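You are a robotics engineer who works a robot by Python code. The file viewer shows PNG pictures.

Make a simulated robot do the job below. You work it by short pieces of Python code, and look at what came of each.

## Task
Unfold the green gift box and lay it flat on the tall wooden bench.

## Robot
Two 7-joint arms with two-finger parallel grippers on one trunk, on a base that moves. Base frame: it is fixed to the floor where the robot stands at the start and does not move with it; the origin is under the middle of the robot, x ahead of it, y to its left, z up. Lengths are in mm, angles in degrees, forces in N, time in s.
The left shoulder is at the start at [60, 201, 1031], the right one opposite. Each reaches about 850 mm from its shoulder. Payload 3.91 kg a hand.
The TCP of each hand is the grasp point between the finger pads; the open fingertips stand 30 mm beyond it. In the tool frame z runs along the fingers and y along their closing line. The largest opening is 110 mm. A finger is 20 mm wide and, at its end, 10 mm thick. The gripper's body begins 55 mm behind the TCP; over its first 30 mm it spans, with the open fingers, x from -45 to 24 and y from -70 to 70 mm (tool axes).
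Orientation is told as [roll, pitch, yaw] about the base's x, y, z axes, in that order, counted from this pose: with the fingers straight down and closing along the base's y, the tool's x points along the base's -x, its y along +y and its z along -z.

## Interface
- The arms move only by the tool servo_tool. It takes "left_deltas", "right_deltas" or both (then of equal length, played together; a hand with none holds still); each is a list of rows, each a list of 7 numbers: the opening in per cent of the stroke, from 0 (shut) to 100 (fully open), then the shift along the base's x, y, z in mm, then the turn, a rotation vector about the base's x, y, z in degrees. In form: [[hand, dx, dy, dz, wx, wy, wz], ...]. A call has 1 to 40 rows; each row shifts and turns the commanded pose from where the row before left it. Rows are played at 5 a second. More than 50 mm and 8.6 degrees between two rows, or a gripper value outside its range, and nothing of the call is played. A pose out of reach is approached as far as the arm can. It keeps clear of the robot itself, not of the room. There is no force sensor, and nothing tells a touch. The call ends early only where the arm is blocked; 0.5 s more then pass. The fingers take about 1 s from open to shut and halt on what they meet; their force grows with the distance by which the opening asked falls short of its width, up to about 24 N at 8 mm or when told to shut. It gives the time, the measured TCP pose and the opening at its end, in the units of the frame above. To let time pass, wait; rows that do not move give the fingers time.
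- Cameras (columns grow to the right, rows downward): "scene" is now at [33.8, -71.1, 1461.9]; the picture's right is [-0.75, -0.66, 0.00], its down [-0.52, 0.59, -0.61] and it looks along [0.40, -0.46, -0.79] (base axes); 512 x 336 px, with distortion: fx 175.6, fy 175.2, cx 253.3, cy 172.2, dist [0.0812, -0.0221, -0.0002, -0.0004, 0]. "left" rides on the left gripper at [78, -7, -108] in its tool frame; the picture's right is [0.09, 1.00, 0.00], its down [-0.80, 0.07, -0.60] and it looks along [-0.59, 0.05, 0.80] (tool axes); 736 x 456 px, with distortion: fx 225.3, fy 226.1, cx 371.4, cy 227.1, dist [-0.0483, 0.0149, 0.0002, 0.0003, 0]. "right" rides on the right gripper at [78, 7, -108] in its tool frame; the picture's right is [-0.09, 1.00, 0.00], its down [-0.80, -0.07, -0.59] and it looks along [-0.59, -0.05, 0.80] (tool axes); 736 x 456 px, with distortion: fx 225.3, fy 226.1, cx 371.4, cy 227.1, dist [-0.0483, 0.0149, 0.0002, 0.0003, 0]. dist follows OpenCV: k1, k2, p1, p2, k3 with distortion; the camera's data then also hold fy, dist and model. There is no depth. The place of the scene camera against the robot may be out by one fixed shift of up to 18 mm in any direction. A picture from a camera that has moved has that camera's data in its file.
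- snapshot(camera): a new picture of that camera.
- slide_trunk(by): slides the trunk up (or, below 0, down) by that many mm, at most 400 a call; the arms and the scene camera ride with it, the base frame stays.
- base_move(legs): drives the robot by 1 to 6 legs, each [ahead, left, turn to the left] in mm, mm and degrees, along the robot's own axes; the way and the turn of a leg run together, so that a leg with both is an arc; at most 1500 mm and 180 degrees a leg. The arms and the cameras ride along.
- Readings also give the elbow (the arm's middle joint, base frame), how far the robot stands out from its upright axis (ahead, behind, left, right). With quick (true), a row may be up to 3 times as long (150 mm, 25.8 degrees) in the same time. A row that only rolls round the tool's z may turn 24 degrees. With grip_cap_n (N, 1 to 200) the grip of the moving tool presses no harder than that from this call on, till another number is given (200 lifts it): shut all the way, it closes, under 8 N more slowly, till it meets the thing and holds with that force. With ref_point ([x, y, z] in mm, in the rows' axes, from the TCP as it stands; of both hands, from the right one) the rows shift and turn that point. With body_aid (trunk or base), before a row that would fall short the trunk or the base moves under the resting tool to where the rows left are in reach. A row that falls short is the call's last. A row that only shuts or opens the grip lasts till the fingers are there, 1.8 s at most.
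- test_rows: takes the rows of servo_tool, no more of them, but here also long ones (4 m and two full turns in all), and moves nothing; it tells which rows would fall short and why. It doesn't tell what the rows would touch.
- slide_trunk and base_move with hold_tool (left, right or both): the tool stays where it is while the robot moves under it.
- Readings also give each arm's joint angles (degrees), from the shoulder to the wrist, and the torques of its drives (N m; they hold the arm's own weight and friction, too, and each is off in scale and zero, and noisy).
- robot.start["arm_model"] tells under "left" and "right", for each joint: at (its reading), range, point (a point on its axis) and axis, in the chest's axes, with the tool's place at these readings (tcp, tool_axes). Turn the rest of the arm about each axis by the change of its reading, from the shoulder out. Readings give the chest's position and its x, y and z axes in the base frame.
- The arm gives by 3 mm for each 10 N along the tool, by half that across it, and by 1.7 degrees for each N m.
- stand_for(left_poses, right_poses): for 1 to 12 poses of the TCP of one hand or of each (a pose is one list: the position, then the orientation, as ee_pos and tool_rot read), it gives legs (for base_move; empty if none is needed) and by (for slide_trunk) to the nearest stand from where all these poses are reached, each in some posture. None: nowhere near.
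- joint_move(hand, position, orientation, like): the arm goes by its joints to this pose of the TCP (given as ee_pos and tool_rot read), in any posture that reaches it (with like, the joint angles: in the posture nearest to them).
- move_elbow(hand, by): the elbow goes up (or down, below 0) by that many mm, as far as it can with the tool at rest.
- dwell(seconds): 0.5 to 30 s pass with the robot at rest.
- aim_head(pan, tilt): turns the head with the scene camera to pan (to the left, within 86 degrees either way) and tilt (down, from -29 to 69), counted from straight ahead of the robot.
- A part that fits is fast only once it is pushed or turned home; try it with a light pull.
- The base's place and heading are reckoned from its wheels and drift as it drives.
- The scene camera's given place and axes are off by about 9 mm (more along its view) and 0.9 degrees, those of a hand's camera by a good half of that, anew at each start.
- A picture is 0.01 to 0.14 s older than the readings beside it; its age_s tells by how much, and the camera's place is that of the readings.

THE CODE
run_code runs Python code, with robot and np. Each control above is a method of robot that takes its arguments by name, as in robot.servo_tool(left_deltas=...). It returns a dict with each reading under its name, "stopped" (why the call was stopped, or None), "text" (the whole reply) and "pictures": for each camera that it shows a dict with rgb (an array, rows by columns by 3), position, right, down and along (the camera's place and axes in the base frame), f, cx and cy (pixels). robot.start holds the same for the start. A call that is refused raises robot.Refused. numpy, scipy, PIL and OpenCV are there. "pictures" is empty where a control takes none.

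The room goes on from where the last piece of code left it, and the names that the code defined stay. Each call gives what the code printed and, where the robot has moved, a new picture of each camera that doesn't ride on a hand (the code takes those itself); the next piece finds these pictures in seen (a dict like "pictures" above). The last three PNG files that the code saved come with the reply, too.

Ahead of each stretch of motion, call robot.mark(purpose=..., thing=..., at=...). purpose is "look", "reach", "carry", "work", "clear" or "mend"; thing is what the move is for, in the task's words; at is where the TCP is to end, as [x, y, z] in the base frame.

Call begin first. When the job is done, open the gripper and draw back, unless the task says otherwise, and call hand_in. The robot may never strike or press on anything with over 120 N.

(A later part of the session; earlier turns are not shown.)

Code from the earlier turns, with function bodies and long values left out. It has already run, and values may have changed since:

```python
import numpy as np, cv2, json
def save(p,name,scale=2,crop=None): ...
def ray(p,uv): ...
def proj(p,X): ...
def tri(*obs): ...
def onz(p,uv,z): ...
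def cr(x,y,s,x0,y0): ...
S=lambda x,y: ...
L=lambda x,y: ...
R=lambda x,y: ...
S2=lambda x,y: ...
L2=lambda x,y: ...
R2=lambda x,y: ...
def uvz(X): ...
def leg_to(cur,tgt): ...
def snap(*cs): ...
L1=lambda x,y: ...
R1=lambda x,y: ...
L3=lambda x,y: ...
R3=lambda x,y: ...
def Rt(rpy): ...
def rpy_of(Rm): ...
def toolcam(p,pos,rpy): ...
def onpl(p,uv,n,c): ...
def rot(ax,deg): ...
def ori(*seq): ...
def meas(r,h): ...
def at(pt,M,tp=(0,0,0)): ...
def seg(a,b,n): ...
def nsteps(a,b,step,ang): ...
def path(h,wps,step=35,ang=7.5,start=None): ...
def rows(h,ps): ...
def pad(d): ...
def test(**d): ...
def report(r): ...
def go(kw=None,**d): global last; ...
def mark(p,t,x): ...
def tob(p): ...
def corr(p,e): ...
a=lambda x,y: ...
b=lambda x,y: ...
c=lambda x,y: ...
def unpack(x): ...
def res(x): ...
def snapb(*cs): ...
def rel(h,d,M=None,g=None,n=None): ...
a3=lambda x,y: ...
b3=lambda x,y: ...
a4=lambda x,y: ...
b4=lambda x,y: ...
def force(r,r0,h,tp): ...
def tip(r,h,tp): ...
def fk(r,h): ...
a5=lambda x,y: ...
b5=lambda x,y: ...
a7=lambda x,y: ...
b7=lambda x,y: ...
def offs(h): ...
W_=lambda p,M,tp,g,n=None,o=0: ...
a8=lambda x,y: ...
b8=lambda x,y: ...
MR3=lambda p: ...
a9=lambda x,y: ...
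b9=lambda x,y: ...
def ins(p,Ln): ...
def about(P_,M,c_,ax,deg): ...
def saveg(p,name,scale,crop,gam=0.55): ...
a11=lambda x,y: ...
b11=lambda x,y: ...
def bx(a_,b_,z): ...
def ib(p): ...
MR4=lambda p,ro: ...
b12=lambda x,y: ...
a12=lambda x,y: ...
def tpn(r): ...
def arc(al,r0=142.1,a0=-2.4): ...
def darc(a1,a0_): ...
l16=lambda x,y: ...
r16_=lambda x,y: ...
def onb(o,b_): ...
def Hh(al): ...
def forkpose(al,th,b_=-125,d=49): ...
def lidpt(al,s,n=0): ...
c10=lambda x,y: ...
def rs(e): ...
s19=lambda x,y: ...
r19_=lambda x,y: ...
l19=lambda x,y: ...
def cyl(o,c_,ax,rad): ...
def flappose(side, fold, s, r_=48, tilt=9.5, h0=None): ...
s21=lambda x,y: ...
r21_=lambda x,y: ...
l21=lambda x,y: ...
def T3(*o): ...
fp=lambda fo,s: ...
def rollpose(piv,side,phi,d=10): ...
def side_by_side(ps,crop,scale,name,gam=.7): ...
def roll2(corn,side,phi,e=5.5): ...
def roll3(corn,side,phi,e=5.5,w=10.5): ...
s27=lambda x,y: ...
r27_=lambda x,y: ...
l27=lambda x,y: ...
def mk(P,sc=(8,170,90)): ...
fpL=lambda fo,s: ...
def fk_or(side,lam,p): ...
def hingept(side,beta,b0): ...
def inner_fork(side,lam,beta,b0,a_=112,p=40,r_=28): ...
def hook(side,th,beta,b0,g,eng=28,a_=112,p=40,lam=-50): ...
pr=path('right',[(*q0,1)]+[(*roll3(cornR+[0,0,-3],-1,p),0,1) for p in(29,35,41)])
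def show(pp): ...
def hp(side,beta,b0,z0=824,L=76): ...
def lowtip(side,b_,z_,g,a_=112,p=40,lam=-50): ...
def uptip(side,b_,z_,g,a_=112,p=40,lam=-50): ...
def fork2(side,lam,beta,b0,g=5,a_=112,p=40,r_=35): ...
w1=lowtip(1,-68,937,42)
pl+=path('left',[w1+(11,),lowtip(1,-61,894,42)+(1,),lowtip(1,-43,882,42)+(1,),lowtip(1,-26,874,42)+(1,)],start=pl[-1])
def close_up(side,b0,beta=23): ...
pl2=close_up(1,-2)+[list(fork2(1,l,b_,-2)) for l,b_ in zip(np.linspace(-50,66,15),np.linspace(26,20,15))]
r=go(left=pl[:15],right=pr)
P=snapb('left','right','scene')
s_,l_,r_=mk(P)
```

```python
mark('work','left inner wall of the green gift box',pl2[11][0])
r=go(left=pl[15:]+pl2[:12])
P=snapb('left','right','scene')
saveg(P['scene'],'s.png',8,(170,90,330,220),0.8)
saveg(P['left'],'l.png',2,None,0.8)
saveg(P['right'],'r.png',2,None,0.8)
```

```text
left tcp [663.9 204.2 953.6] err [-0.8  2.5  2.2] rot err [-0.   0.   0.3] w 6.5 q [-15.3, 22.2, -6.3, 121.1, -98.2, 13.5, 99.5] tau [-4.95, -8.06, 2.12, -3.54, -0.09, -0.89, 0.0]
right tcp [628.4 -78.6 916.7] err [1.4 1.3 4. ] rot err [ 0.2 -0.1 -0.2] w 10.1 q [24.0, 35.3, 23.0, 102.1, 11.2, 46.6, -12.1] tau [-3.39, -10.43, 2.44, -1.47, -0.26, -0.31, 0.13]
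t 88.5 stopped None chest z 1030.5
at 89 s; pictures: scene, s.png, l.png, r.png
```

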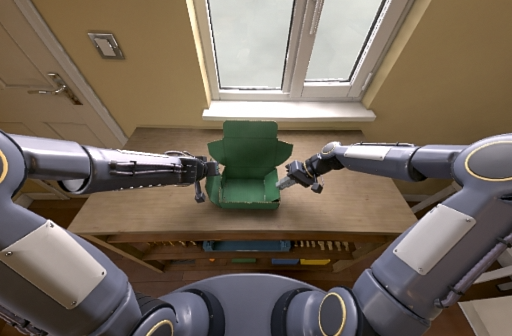

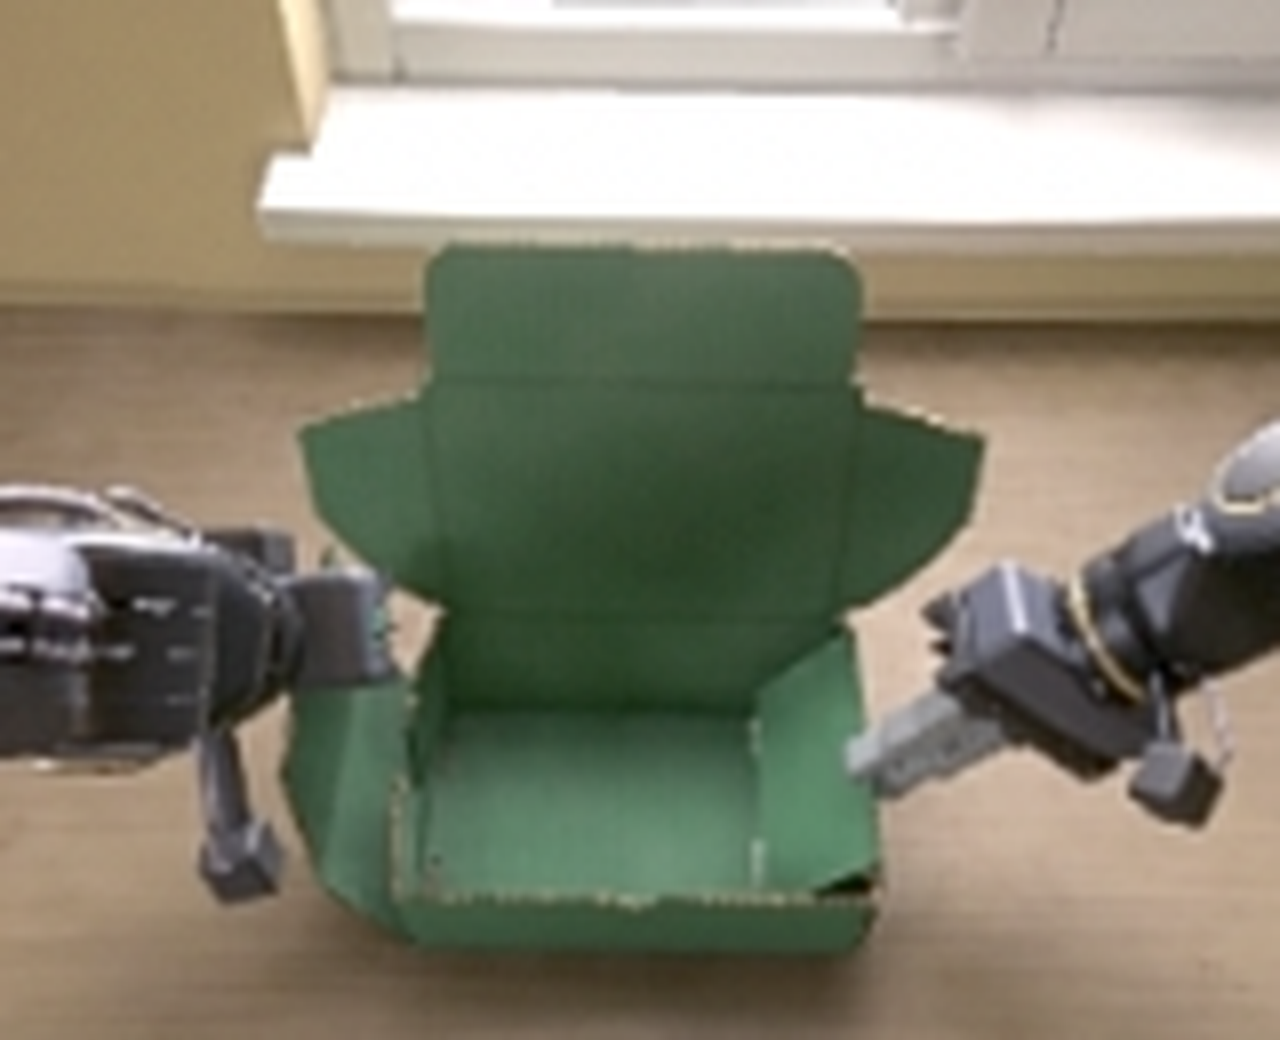

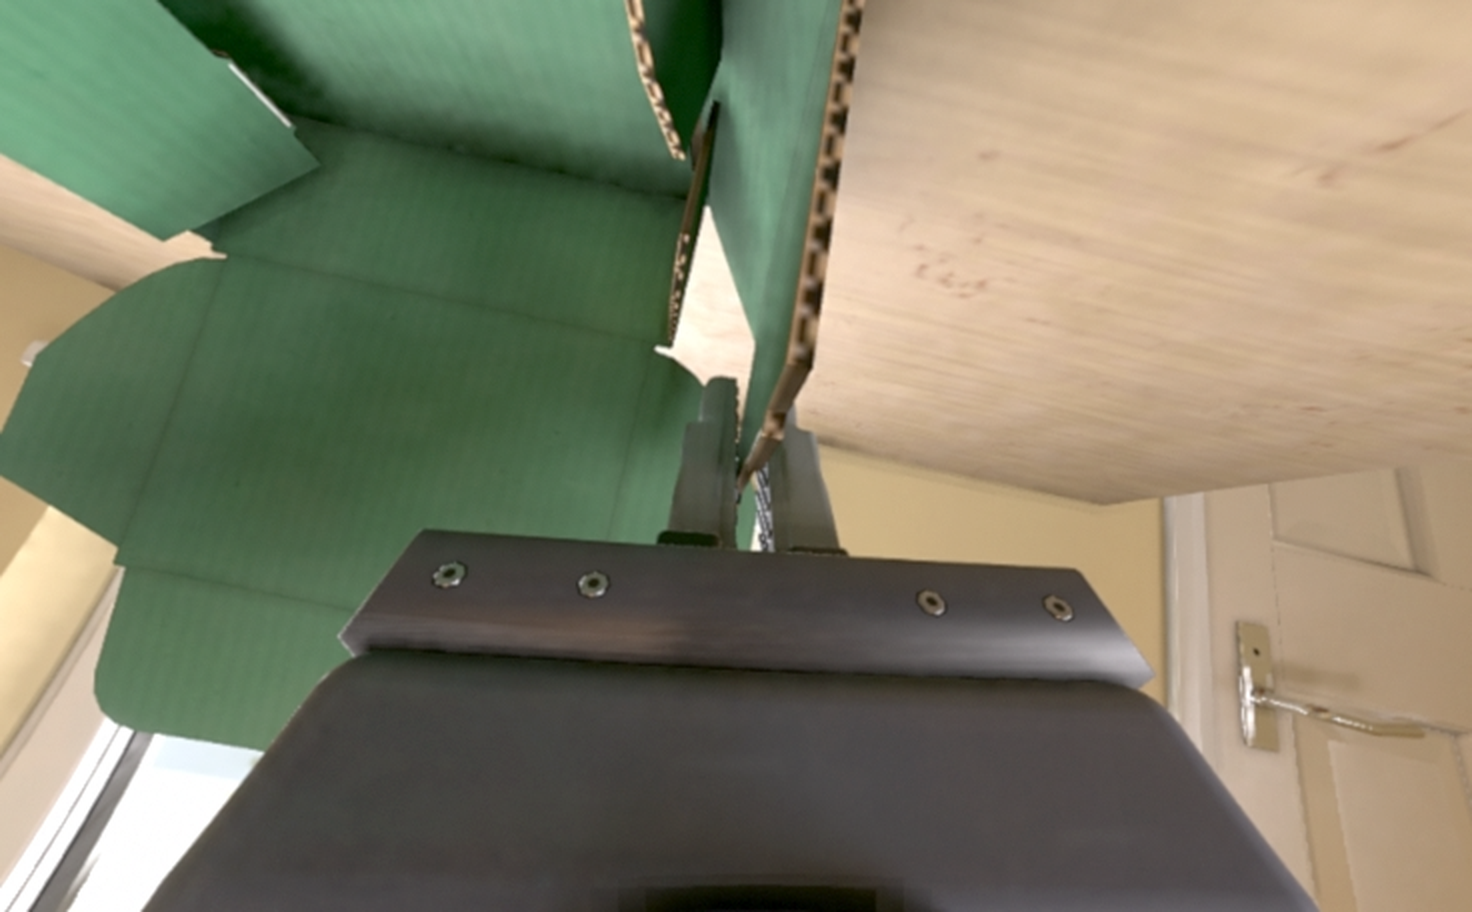

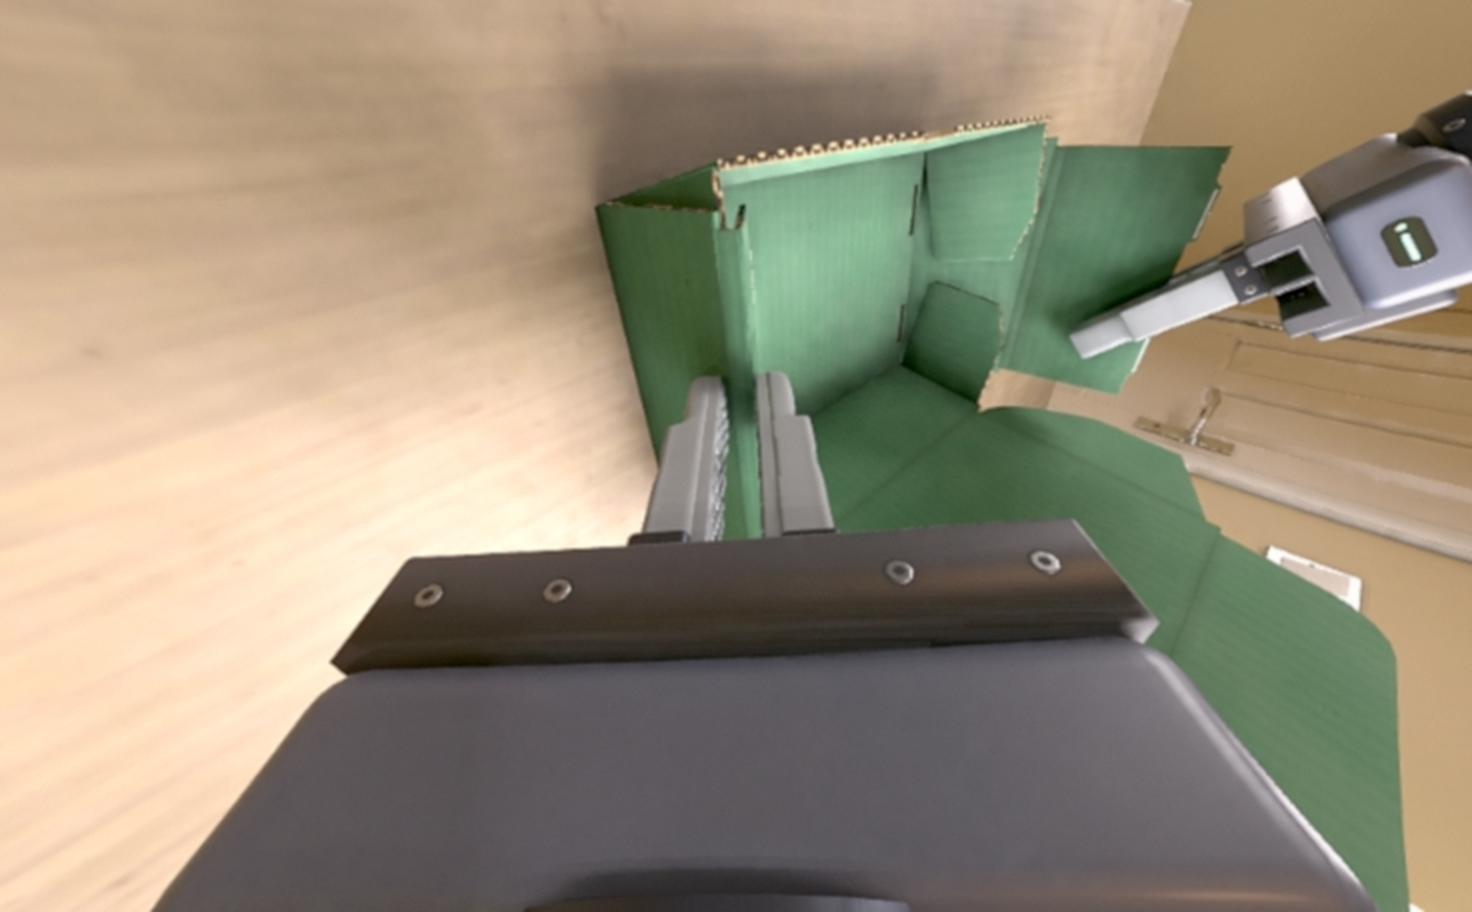

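```python
s_,l_,r_=mk(P)
print('free edge front',T3(l_(800,368),r_(1230,148)),T3(s_(280,778),r_(1230,148)))
print('hinge front',T3(r_(1058,146),s_(328,893)))
print('hinge back',T3(r_(1003,368),l_(752,345)))
print('front wall top left',T3(r_(1049,118),s_(397,895)))
print('back left floor corner',T3(l_(688,197),r_(903,365)))
print('front ear top corner',T3(l_(680,157),r_(1013,259)))
print('back ear top corner',T3(l_(685,235),r_(999,303)))
print('back ear bottom corner',T3(l_(716,103),r_(938,282)))
print('right inner free edge back',T3(l_(318,163),s_(757,686)))
for tp in((0,-3,30),(0,3,30)): print(ib(tip(r,'left',tp)))
save(P['right'],'r.png',5,(440,40,680,220))
```

```text
free edge front (array([  7.4,  37.9, 962.5]), [0.7, 0.7]) (array([  8.1,  38.9, 962.4]), [1.0, 1.0])
hinge front (array([ -0.2,  31. , 885.6]), [4.0, 4.0])
hinge back (array([144.5,  31.7, 889.9]), [1.1, 1.1])
front wall top left (array([-10.5,  -3.4, 892. ]), [1.1, 1.1])
back left floor corner (array([141.4, -11.7, 828.4]), [2.4, 2.4])
front ear top corner (array([ 59.7,   3.7, 887.3]), [0.3, 0.3])
back ear top corner (array([ 88.3,   3.5, 886.2]), [1.0, 1.0])
back ear bottom corner (array([ 80.9,   3.5, 840.7]), [0.4, 0.4])
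right inner free edge back (array([ 141.6, -178.7,  850.1]), [1.2, 1.2])
[111.2  32.2 931.2]
[111.2  38.1 930.4]
at 89 s; pictures: r.png
```

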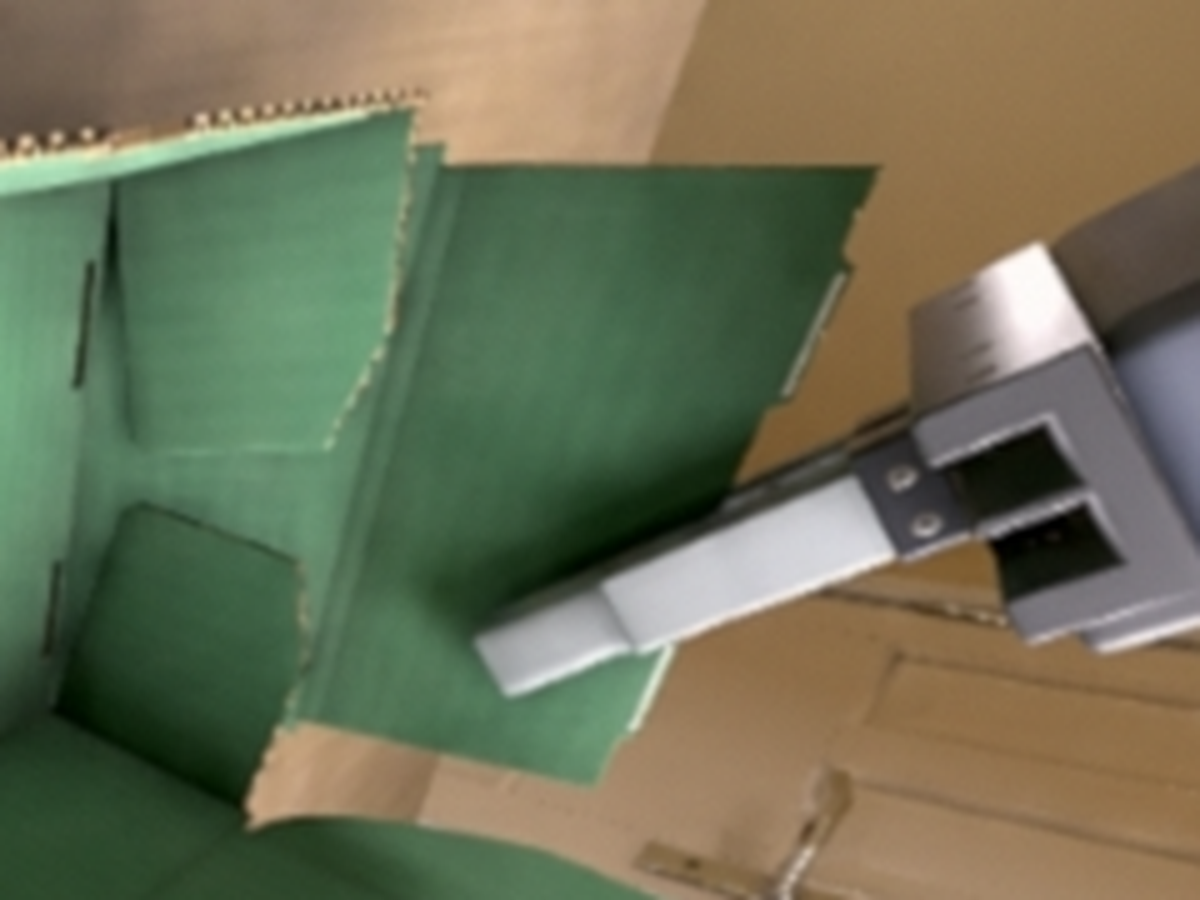

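```python
def fork3(side,lam,beta,b0,g=5,a_=112,p=40,r_=40,L=73,z0=823):
    t=np.radians(lam);h=hp(side,beta,b0,z0,L)+r_*np.array([side*np.sin(t),np.cos(t)]);M=fk_or(side,lam,p)
    return [at(bx(a_,h[0],h[1]),M,(0,0,30)),M,g]
q1=[fork3(1,l,b_,-3,4) for l,b_ in zip(np.linspace(16,72,8),np.linspace(25,21,8))]
q2=[fork3(1,l,b_,-3,g) for l,b_,g in zip(np.linspace(64,24,6),np.linspace(21,24,6),(4,4,5,9,14,16))]
show(q1[:1]+q1[-1:]+q2[-1:])
test(left=q1+q2)
mark('work','left inner wall of the green gift box',q1[-1][0])
r=go(left=q1)
P1=snapb('left','right','scene')
saveg(P1['scene'],'s.png',8,(150,90,310,220),0.8)
saveg(P1['left'],'l.png',2,None,0.8)
saveg(P1['right'],'r.png',2,None,0.8)
```

```text
0 g 4 tip+ [112.  41. 927.] tip- [112.   36.8 928.2] z [ 0.64 -0.21 -0.74] x [-0.77 -0.18 -0.62]
1 g 4 tip+ [112.   61.9 901.4] tip- [112.   60.5 905.6] z [ 0.64 -0.73 -0.24] x [-0.77 -0.61 -0.2 ]
2 g 16 tip+ [112.   51.  922.7] tip- [112.   34.9 929.8] z [ 0.64 -0.31 -0.7 ] x [-0.77 -0.26 -0.59]
every row is in reach
left tcp [662.2 249.2 910.1] err [-2.5  0.2 -0.5] rot err [ 0.3  0.1 -0.1] w 3.7 q [72.3, 60.6, 61.5, 114.9, -135.8, -14.6, 120.4] tau [-3.93, -13.07, 5.93, 0.3, 0.0, -0.96, -0.04]
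right tcp [628.6 -78.5 916.8] err [1.6 1.5 4.1] rot err [ 0.1 -0.  -0.2] w 10.1 q [23.9, 35.3, 23.0, 102.0, 11.2, 46.7, -12.0] tau [-3.83, -10.4, 2.7, -1.34, -0.21, -0.21, 0.05]
t 91.2 stopped None chest z 1030.7
at 91 s; pictures: scene, s.png, l.png, r.png
```

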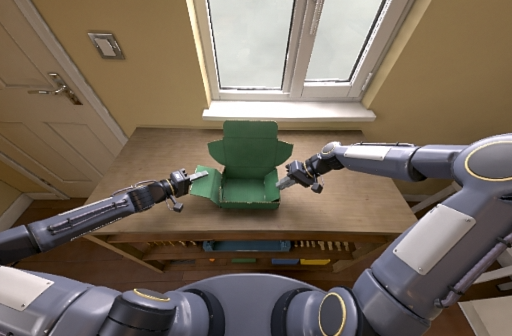

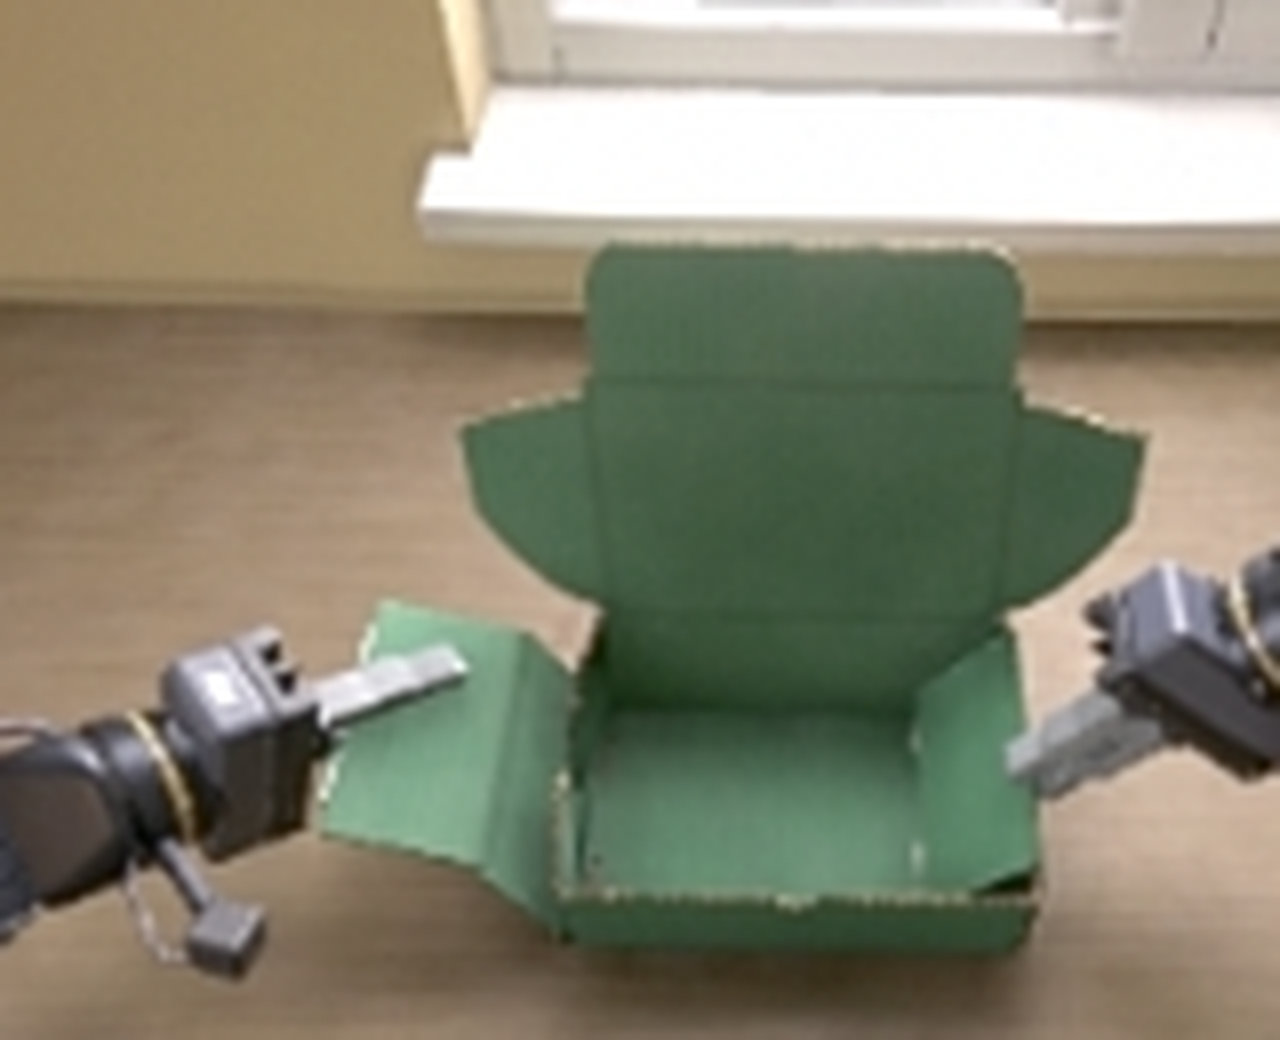

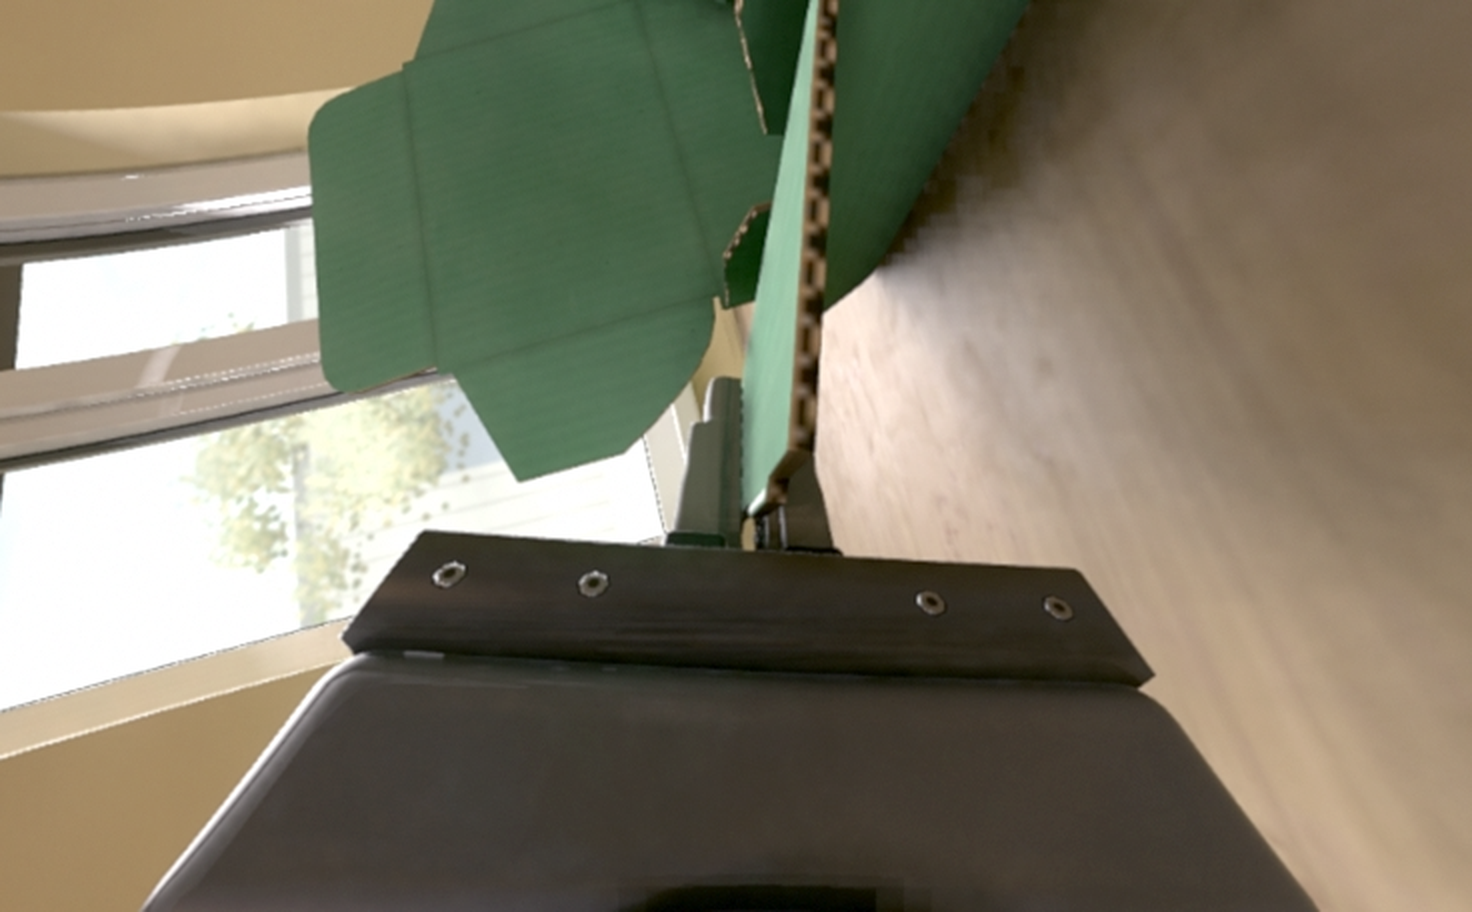

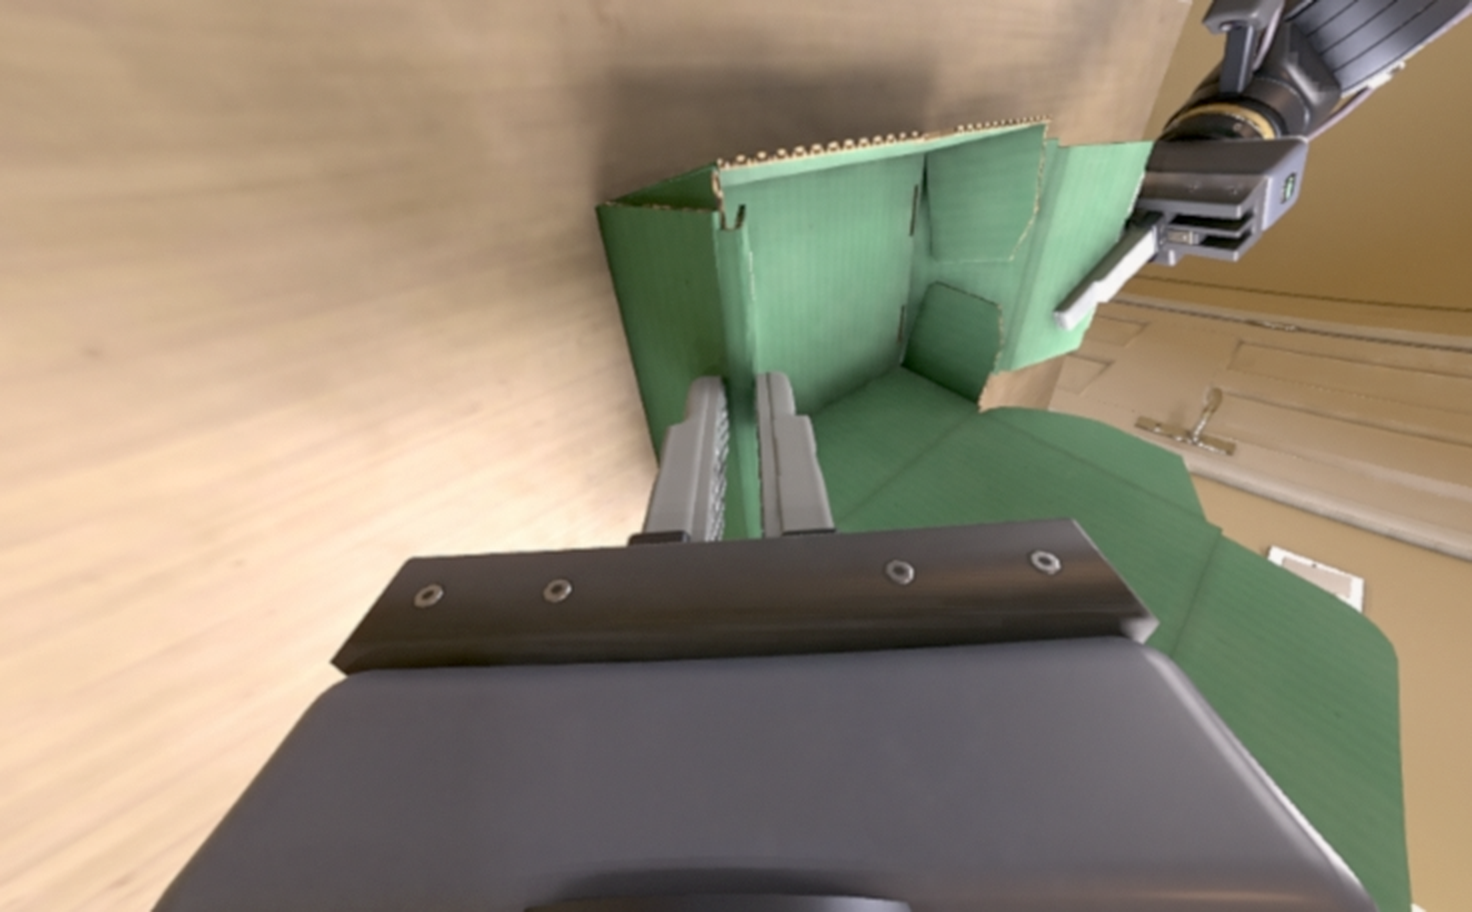

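```python
s_,l_,r_=mk(P1,(8,150,90))
print('free edge back',T3(s_(382,602),r_(1080,347)))
print('free edge front',T3(s_(318,832),l_(797,448)))
print('strip top front',T3(s_(478,866),r_(1060,146)))
print('strip bottom front',T3(s_(486,876),r_(1057,139)))
print('strip top back',T3(s_(520,632),r_(1012,371)))
print('outer top back',T3(s_(530,630),r_(1000,372)))
save(P1['right'],'r.png',8,(480,50,600,210))
save(P1['scene'],'s.png',16,(180,155,240,215))
```

```text
free edge back (array([143. ,  99.2, 919.1]), [0.5, 0.5])
free edge front (array([  8.3, 101.4, 918.6]), [0.6, 0.6])
strip top front (array([  5.7,  36. , 888.2]), [2.2, 2.2])
strip bottom front (array([  1.6,  31.9, 886.8]), [1.8, 1.8])
strip top back (array([145.2,  33.9, 894.3]), [0.6, 0.6])
outer top back (array([148.8,  30.5, 888.3]), [1.5, 1.5])
at 91 s; pictures: r.png, s.png
```

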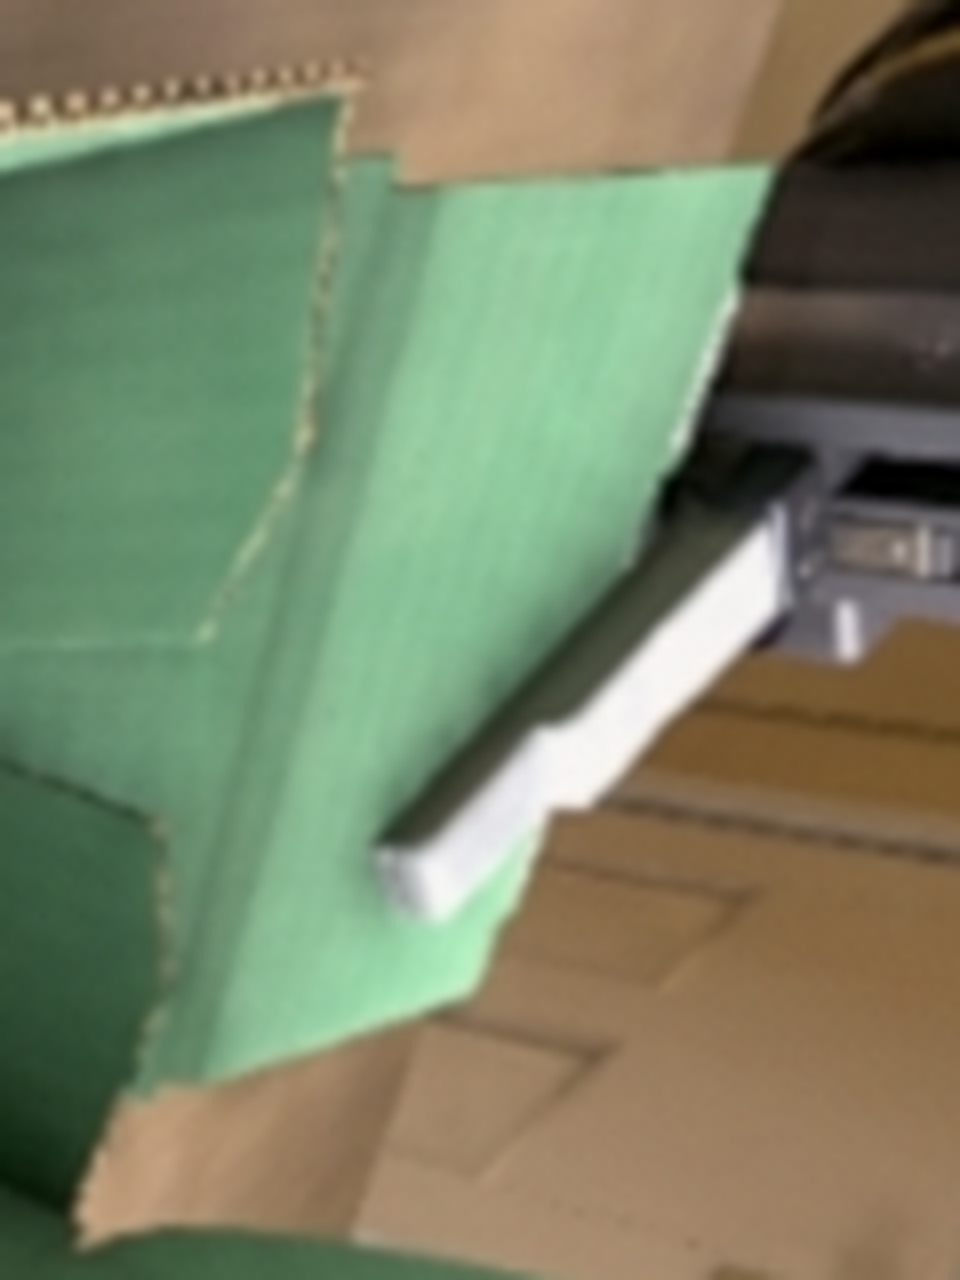

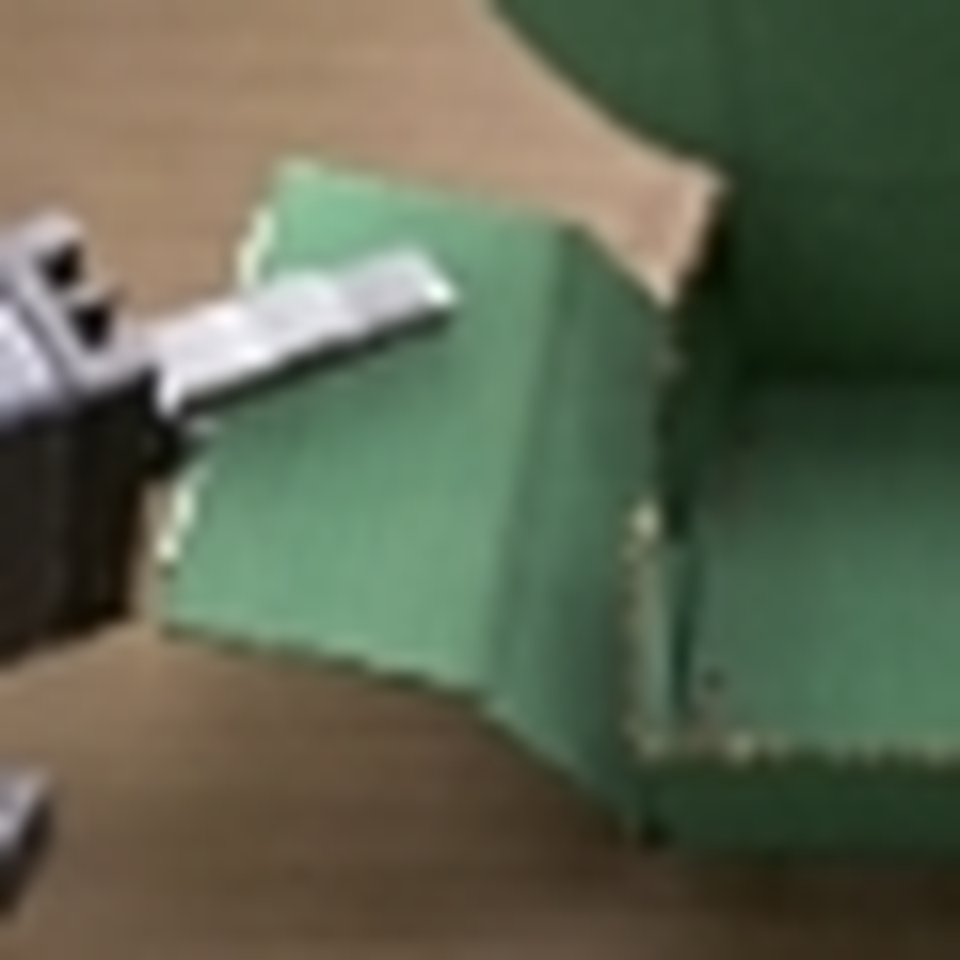

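```python
q2=[fork3(1,l,b_,-3,g,r_=42) for l,b_,g in zip(np.linspace(64,26,6),np.linspace(22,26,6),(4,4,5,9,14,16))]
mark('work','left inner wall of the green gift box',q2[-1][0])
r=go(left=q2)
P=snapb('left','right','scene')
saveg(P['scene'],'s.png',8,(150,90,310,220),0.8)
saveg(P['left'],'l.png',2,None,0.8)
saveg(P['right'],'r.png',2,None,0.8)
```

```text
left tcp [663.6 226.4 947.3] err [-1.1  2.9  0.3] rot err [ 0.3 -0.  -0.1] w 17.6 q [26.5, 22.9, 27.5, 121.6, -126.3, 3.4, 122.3] tau [-3.84, -11.36, 2.4, -4.47, -0.21, -0.2, -0.07]
right tcp [628.7 -78.3 916.7] err [1.7 1.6 4. ] rot err [ 0.4 -0.  -0.4] w 10.1 q [23.9, 35.4, 23.0, 102.0, 11.3, 46.6, -12.0] tau [-3.18, -10.45, 2.16, -1.42, -0.39, -0.05, 0.02]
t 93.9 stopped None chest z 1030.7
at 94 s; pictures: scene, s.png, l.png, r.png
```

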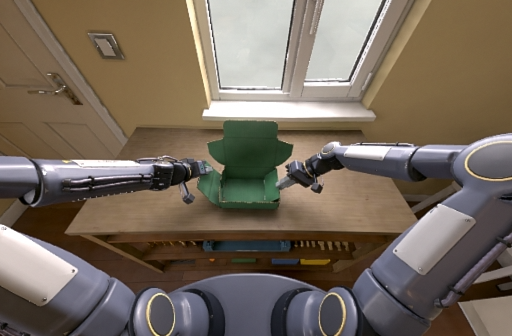

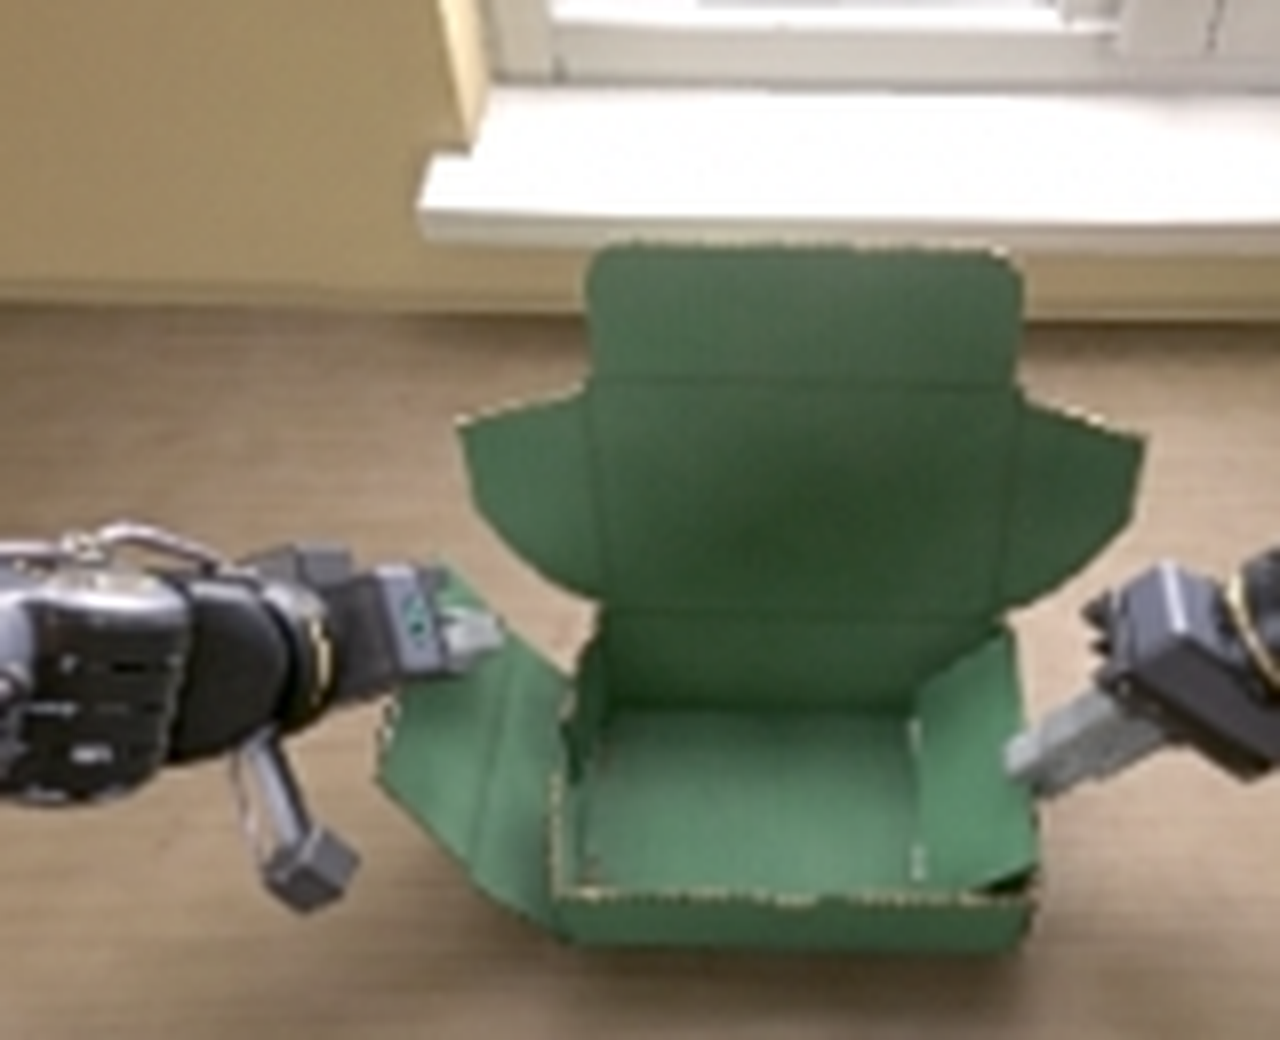

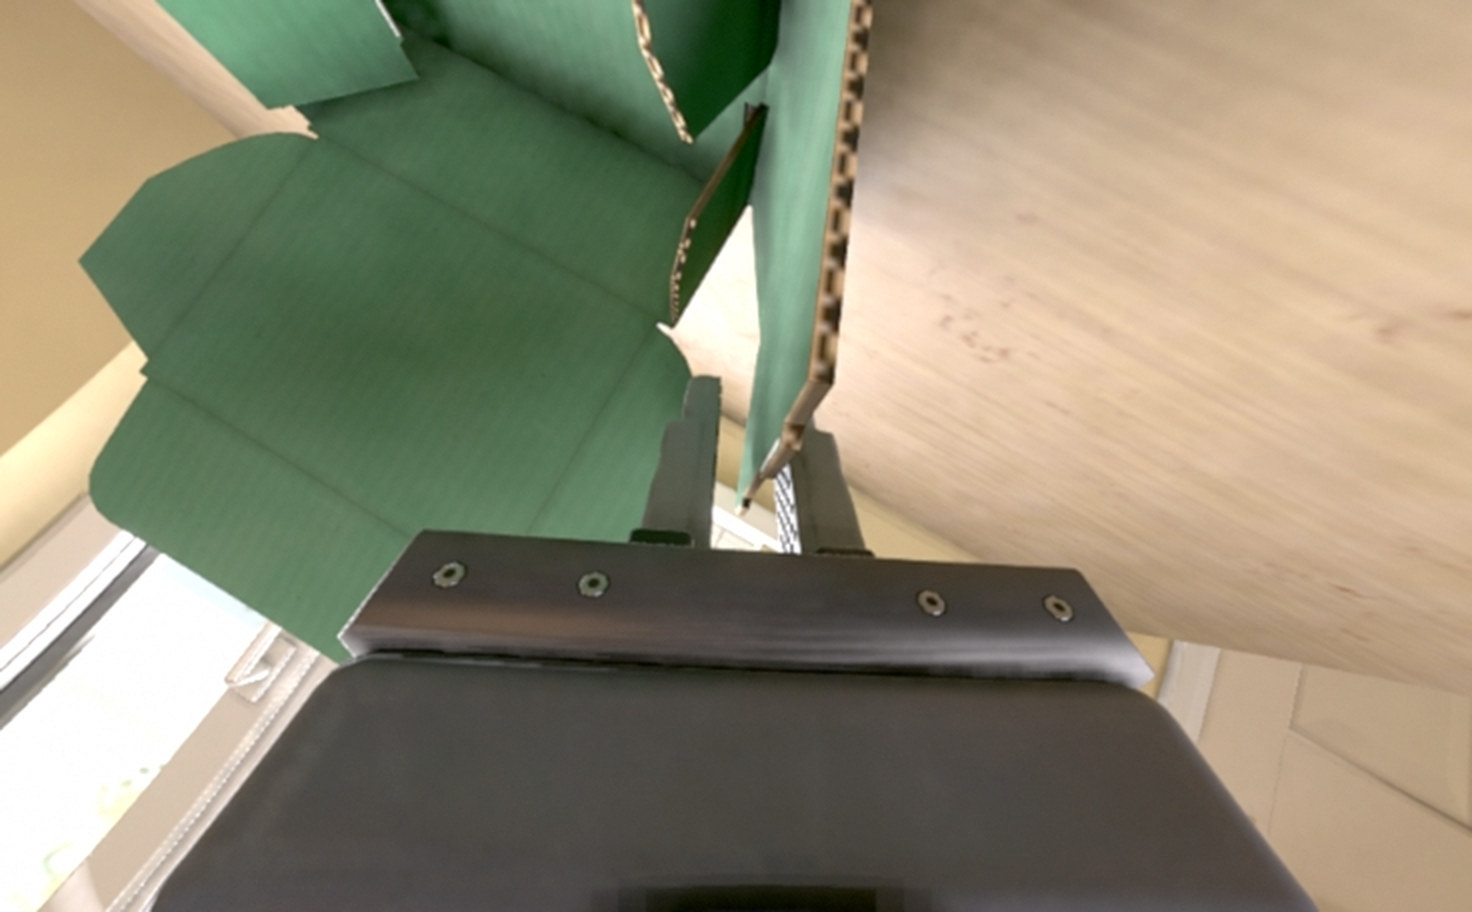

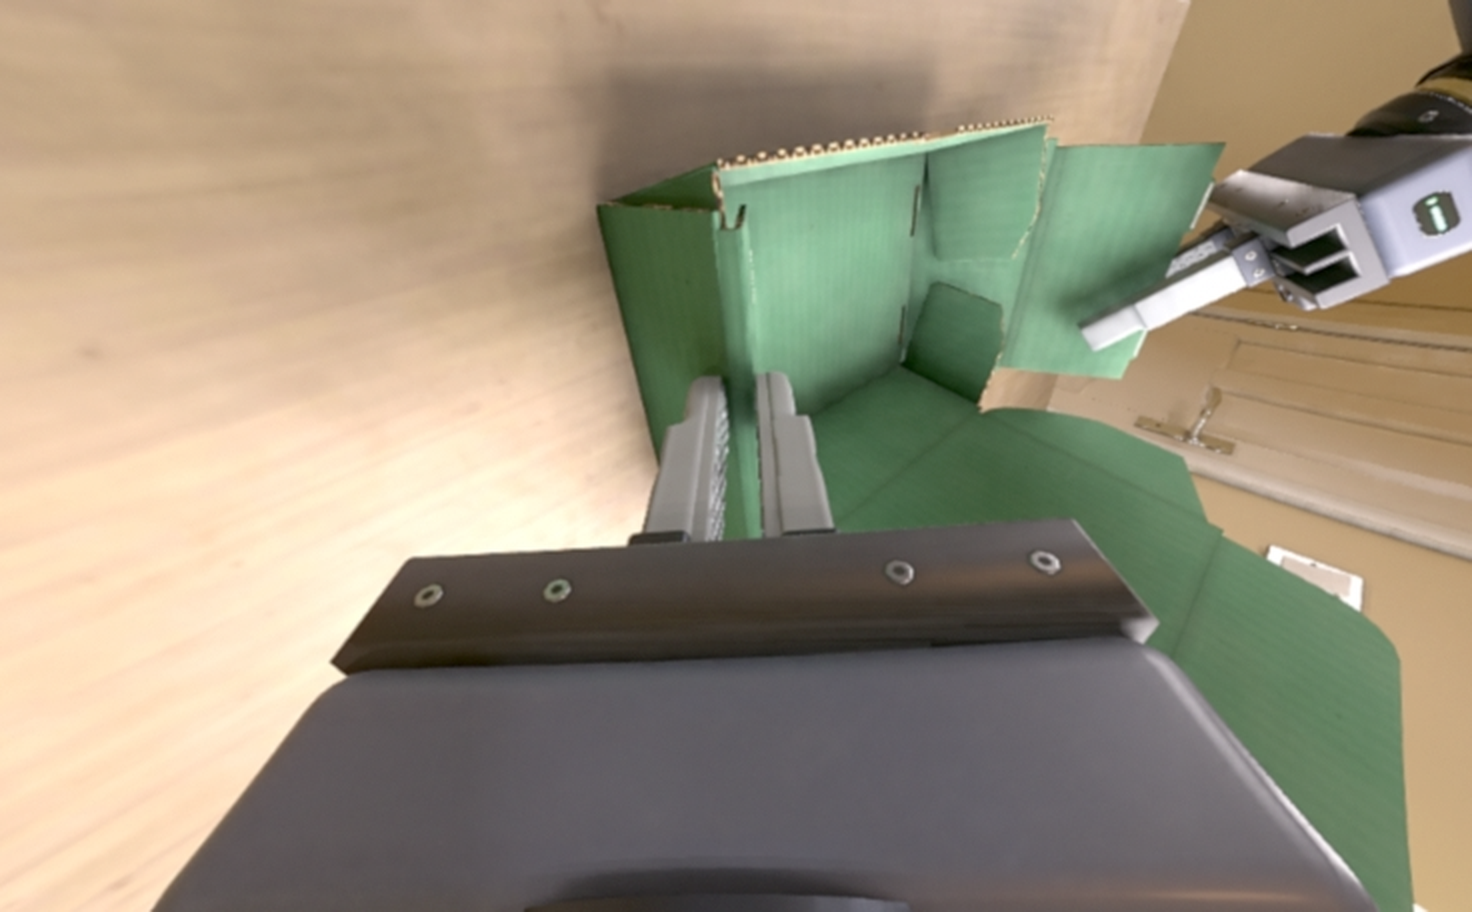

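```python
s_,l_,r_=mk(P,(8,150,90))
print('free edge back',T3(s_(447,567),r_(1121,378)))
print('free edge front',T3(l_(820,380),r_(1225,143)))
print('strip top back',T3(s_(520,632),r_(1010,367)),T3(l_(761,340),r_(1003,366)))
print('base back',T3(l_(748,205),s_(590,700)))
print('strip front',T3(s_(476,880),r_(1058,143)))
for tp in((0,-8.8,30),(0,8.8,30)): print(ib(tip(r,'left',tp)))
save(P['right'],'r.png',8,(480,50,630,210))
save(P['left'],'l.png',5,(300,0,460,280))
```

```text
free edge back (array([138.6,  57.4, 956.1]), [2.5, 2.5])
free edge front (array([  8.3,  66.3, 957.2]), [1.0, 1.0])
strip top back (array([144.2,  33.9, 893.4]), [0.9, 0.9]) (array([145.7,  37.2, 887. ]), [0.1, 0.1])
base back (array([139.4,   2.2, 836.2]), [3.0, 3.0])
strip front (array([  2.5,  36.7, 885.7]), [0.2, 0.2])
[110.8  42.4 930.4]
[110.9  58.3 922.8]
at 94 s; pictures: r.png, l.png
```

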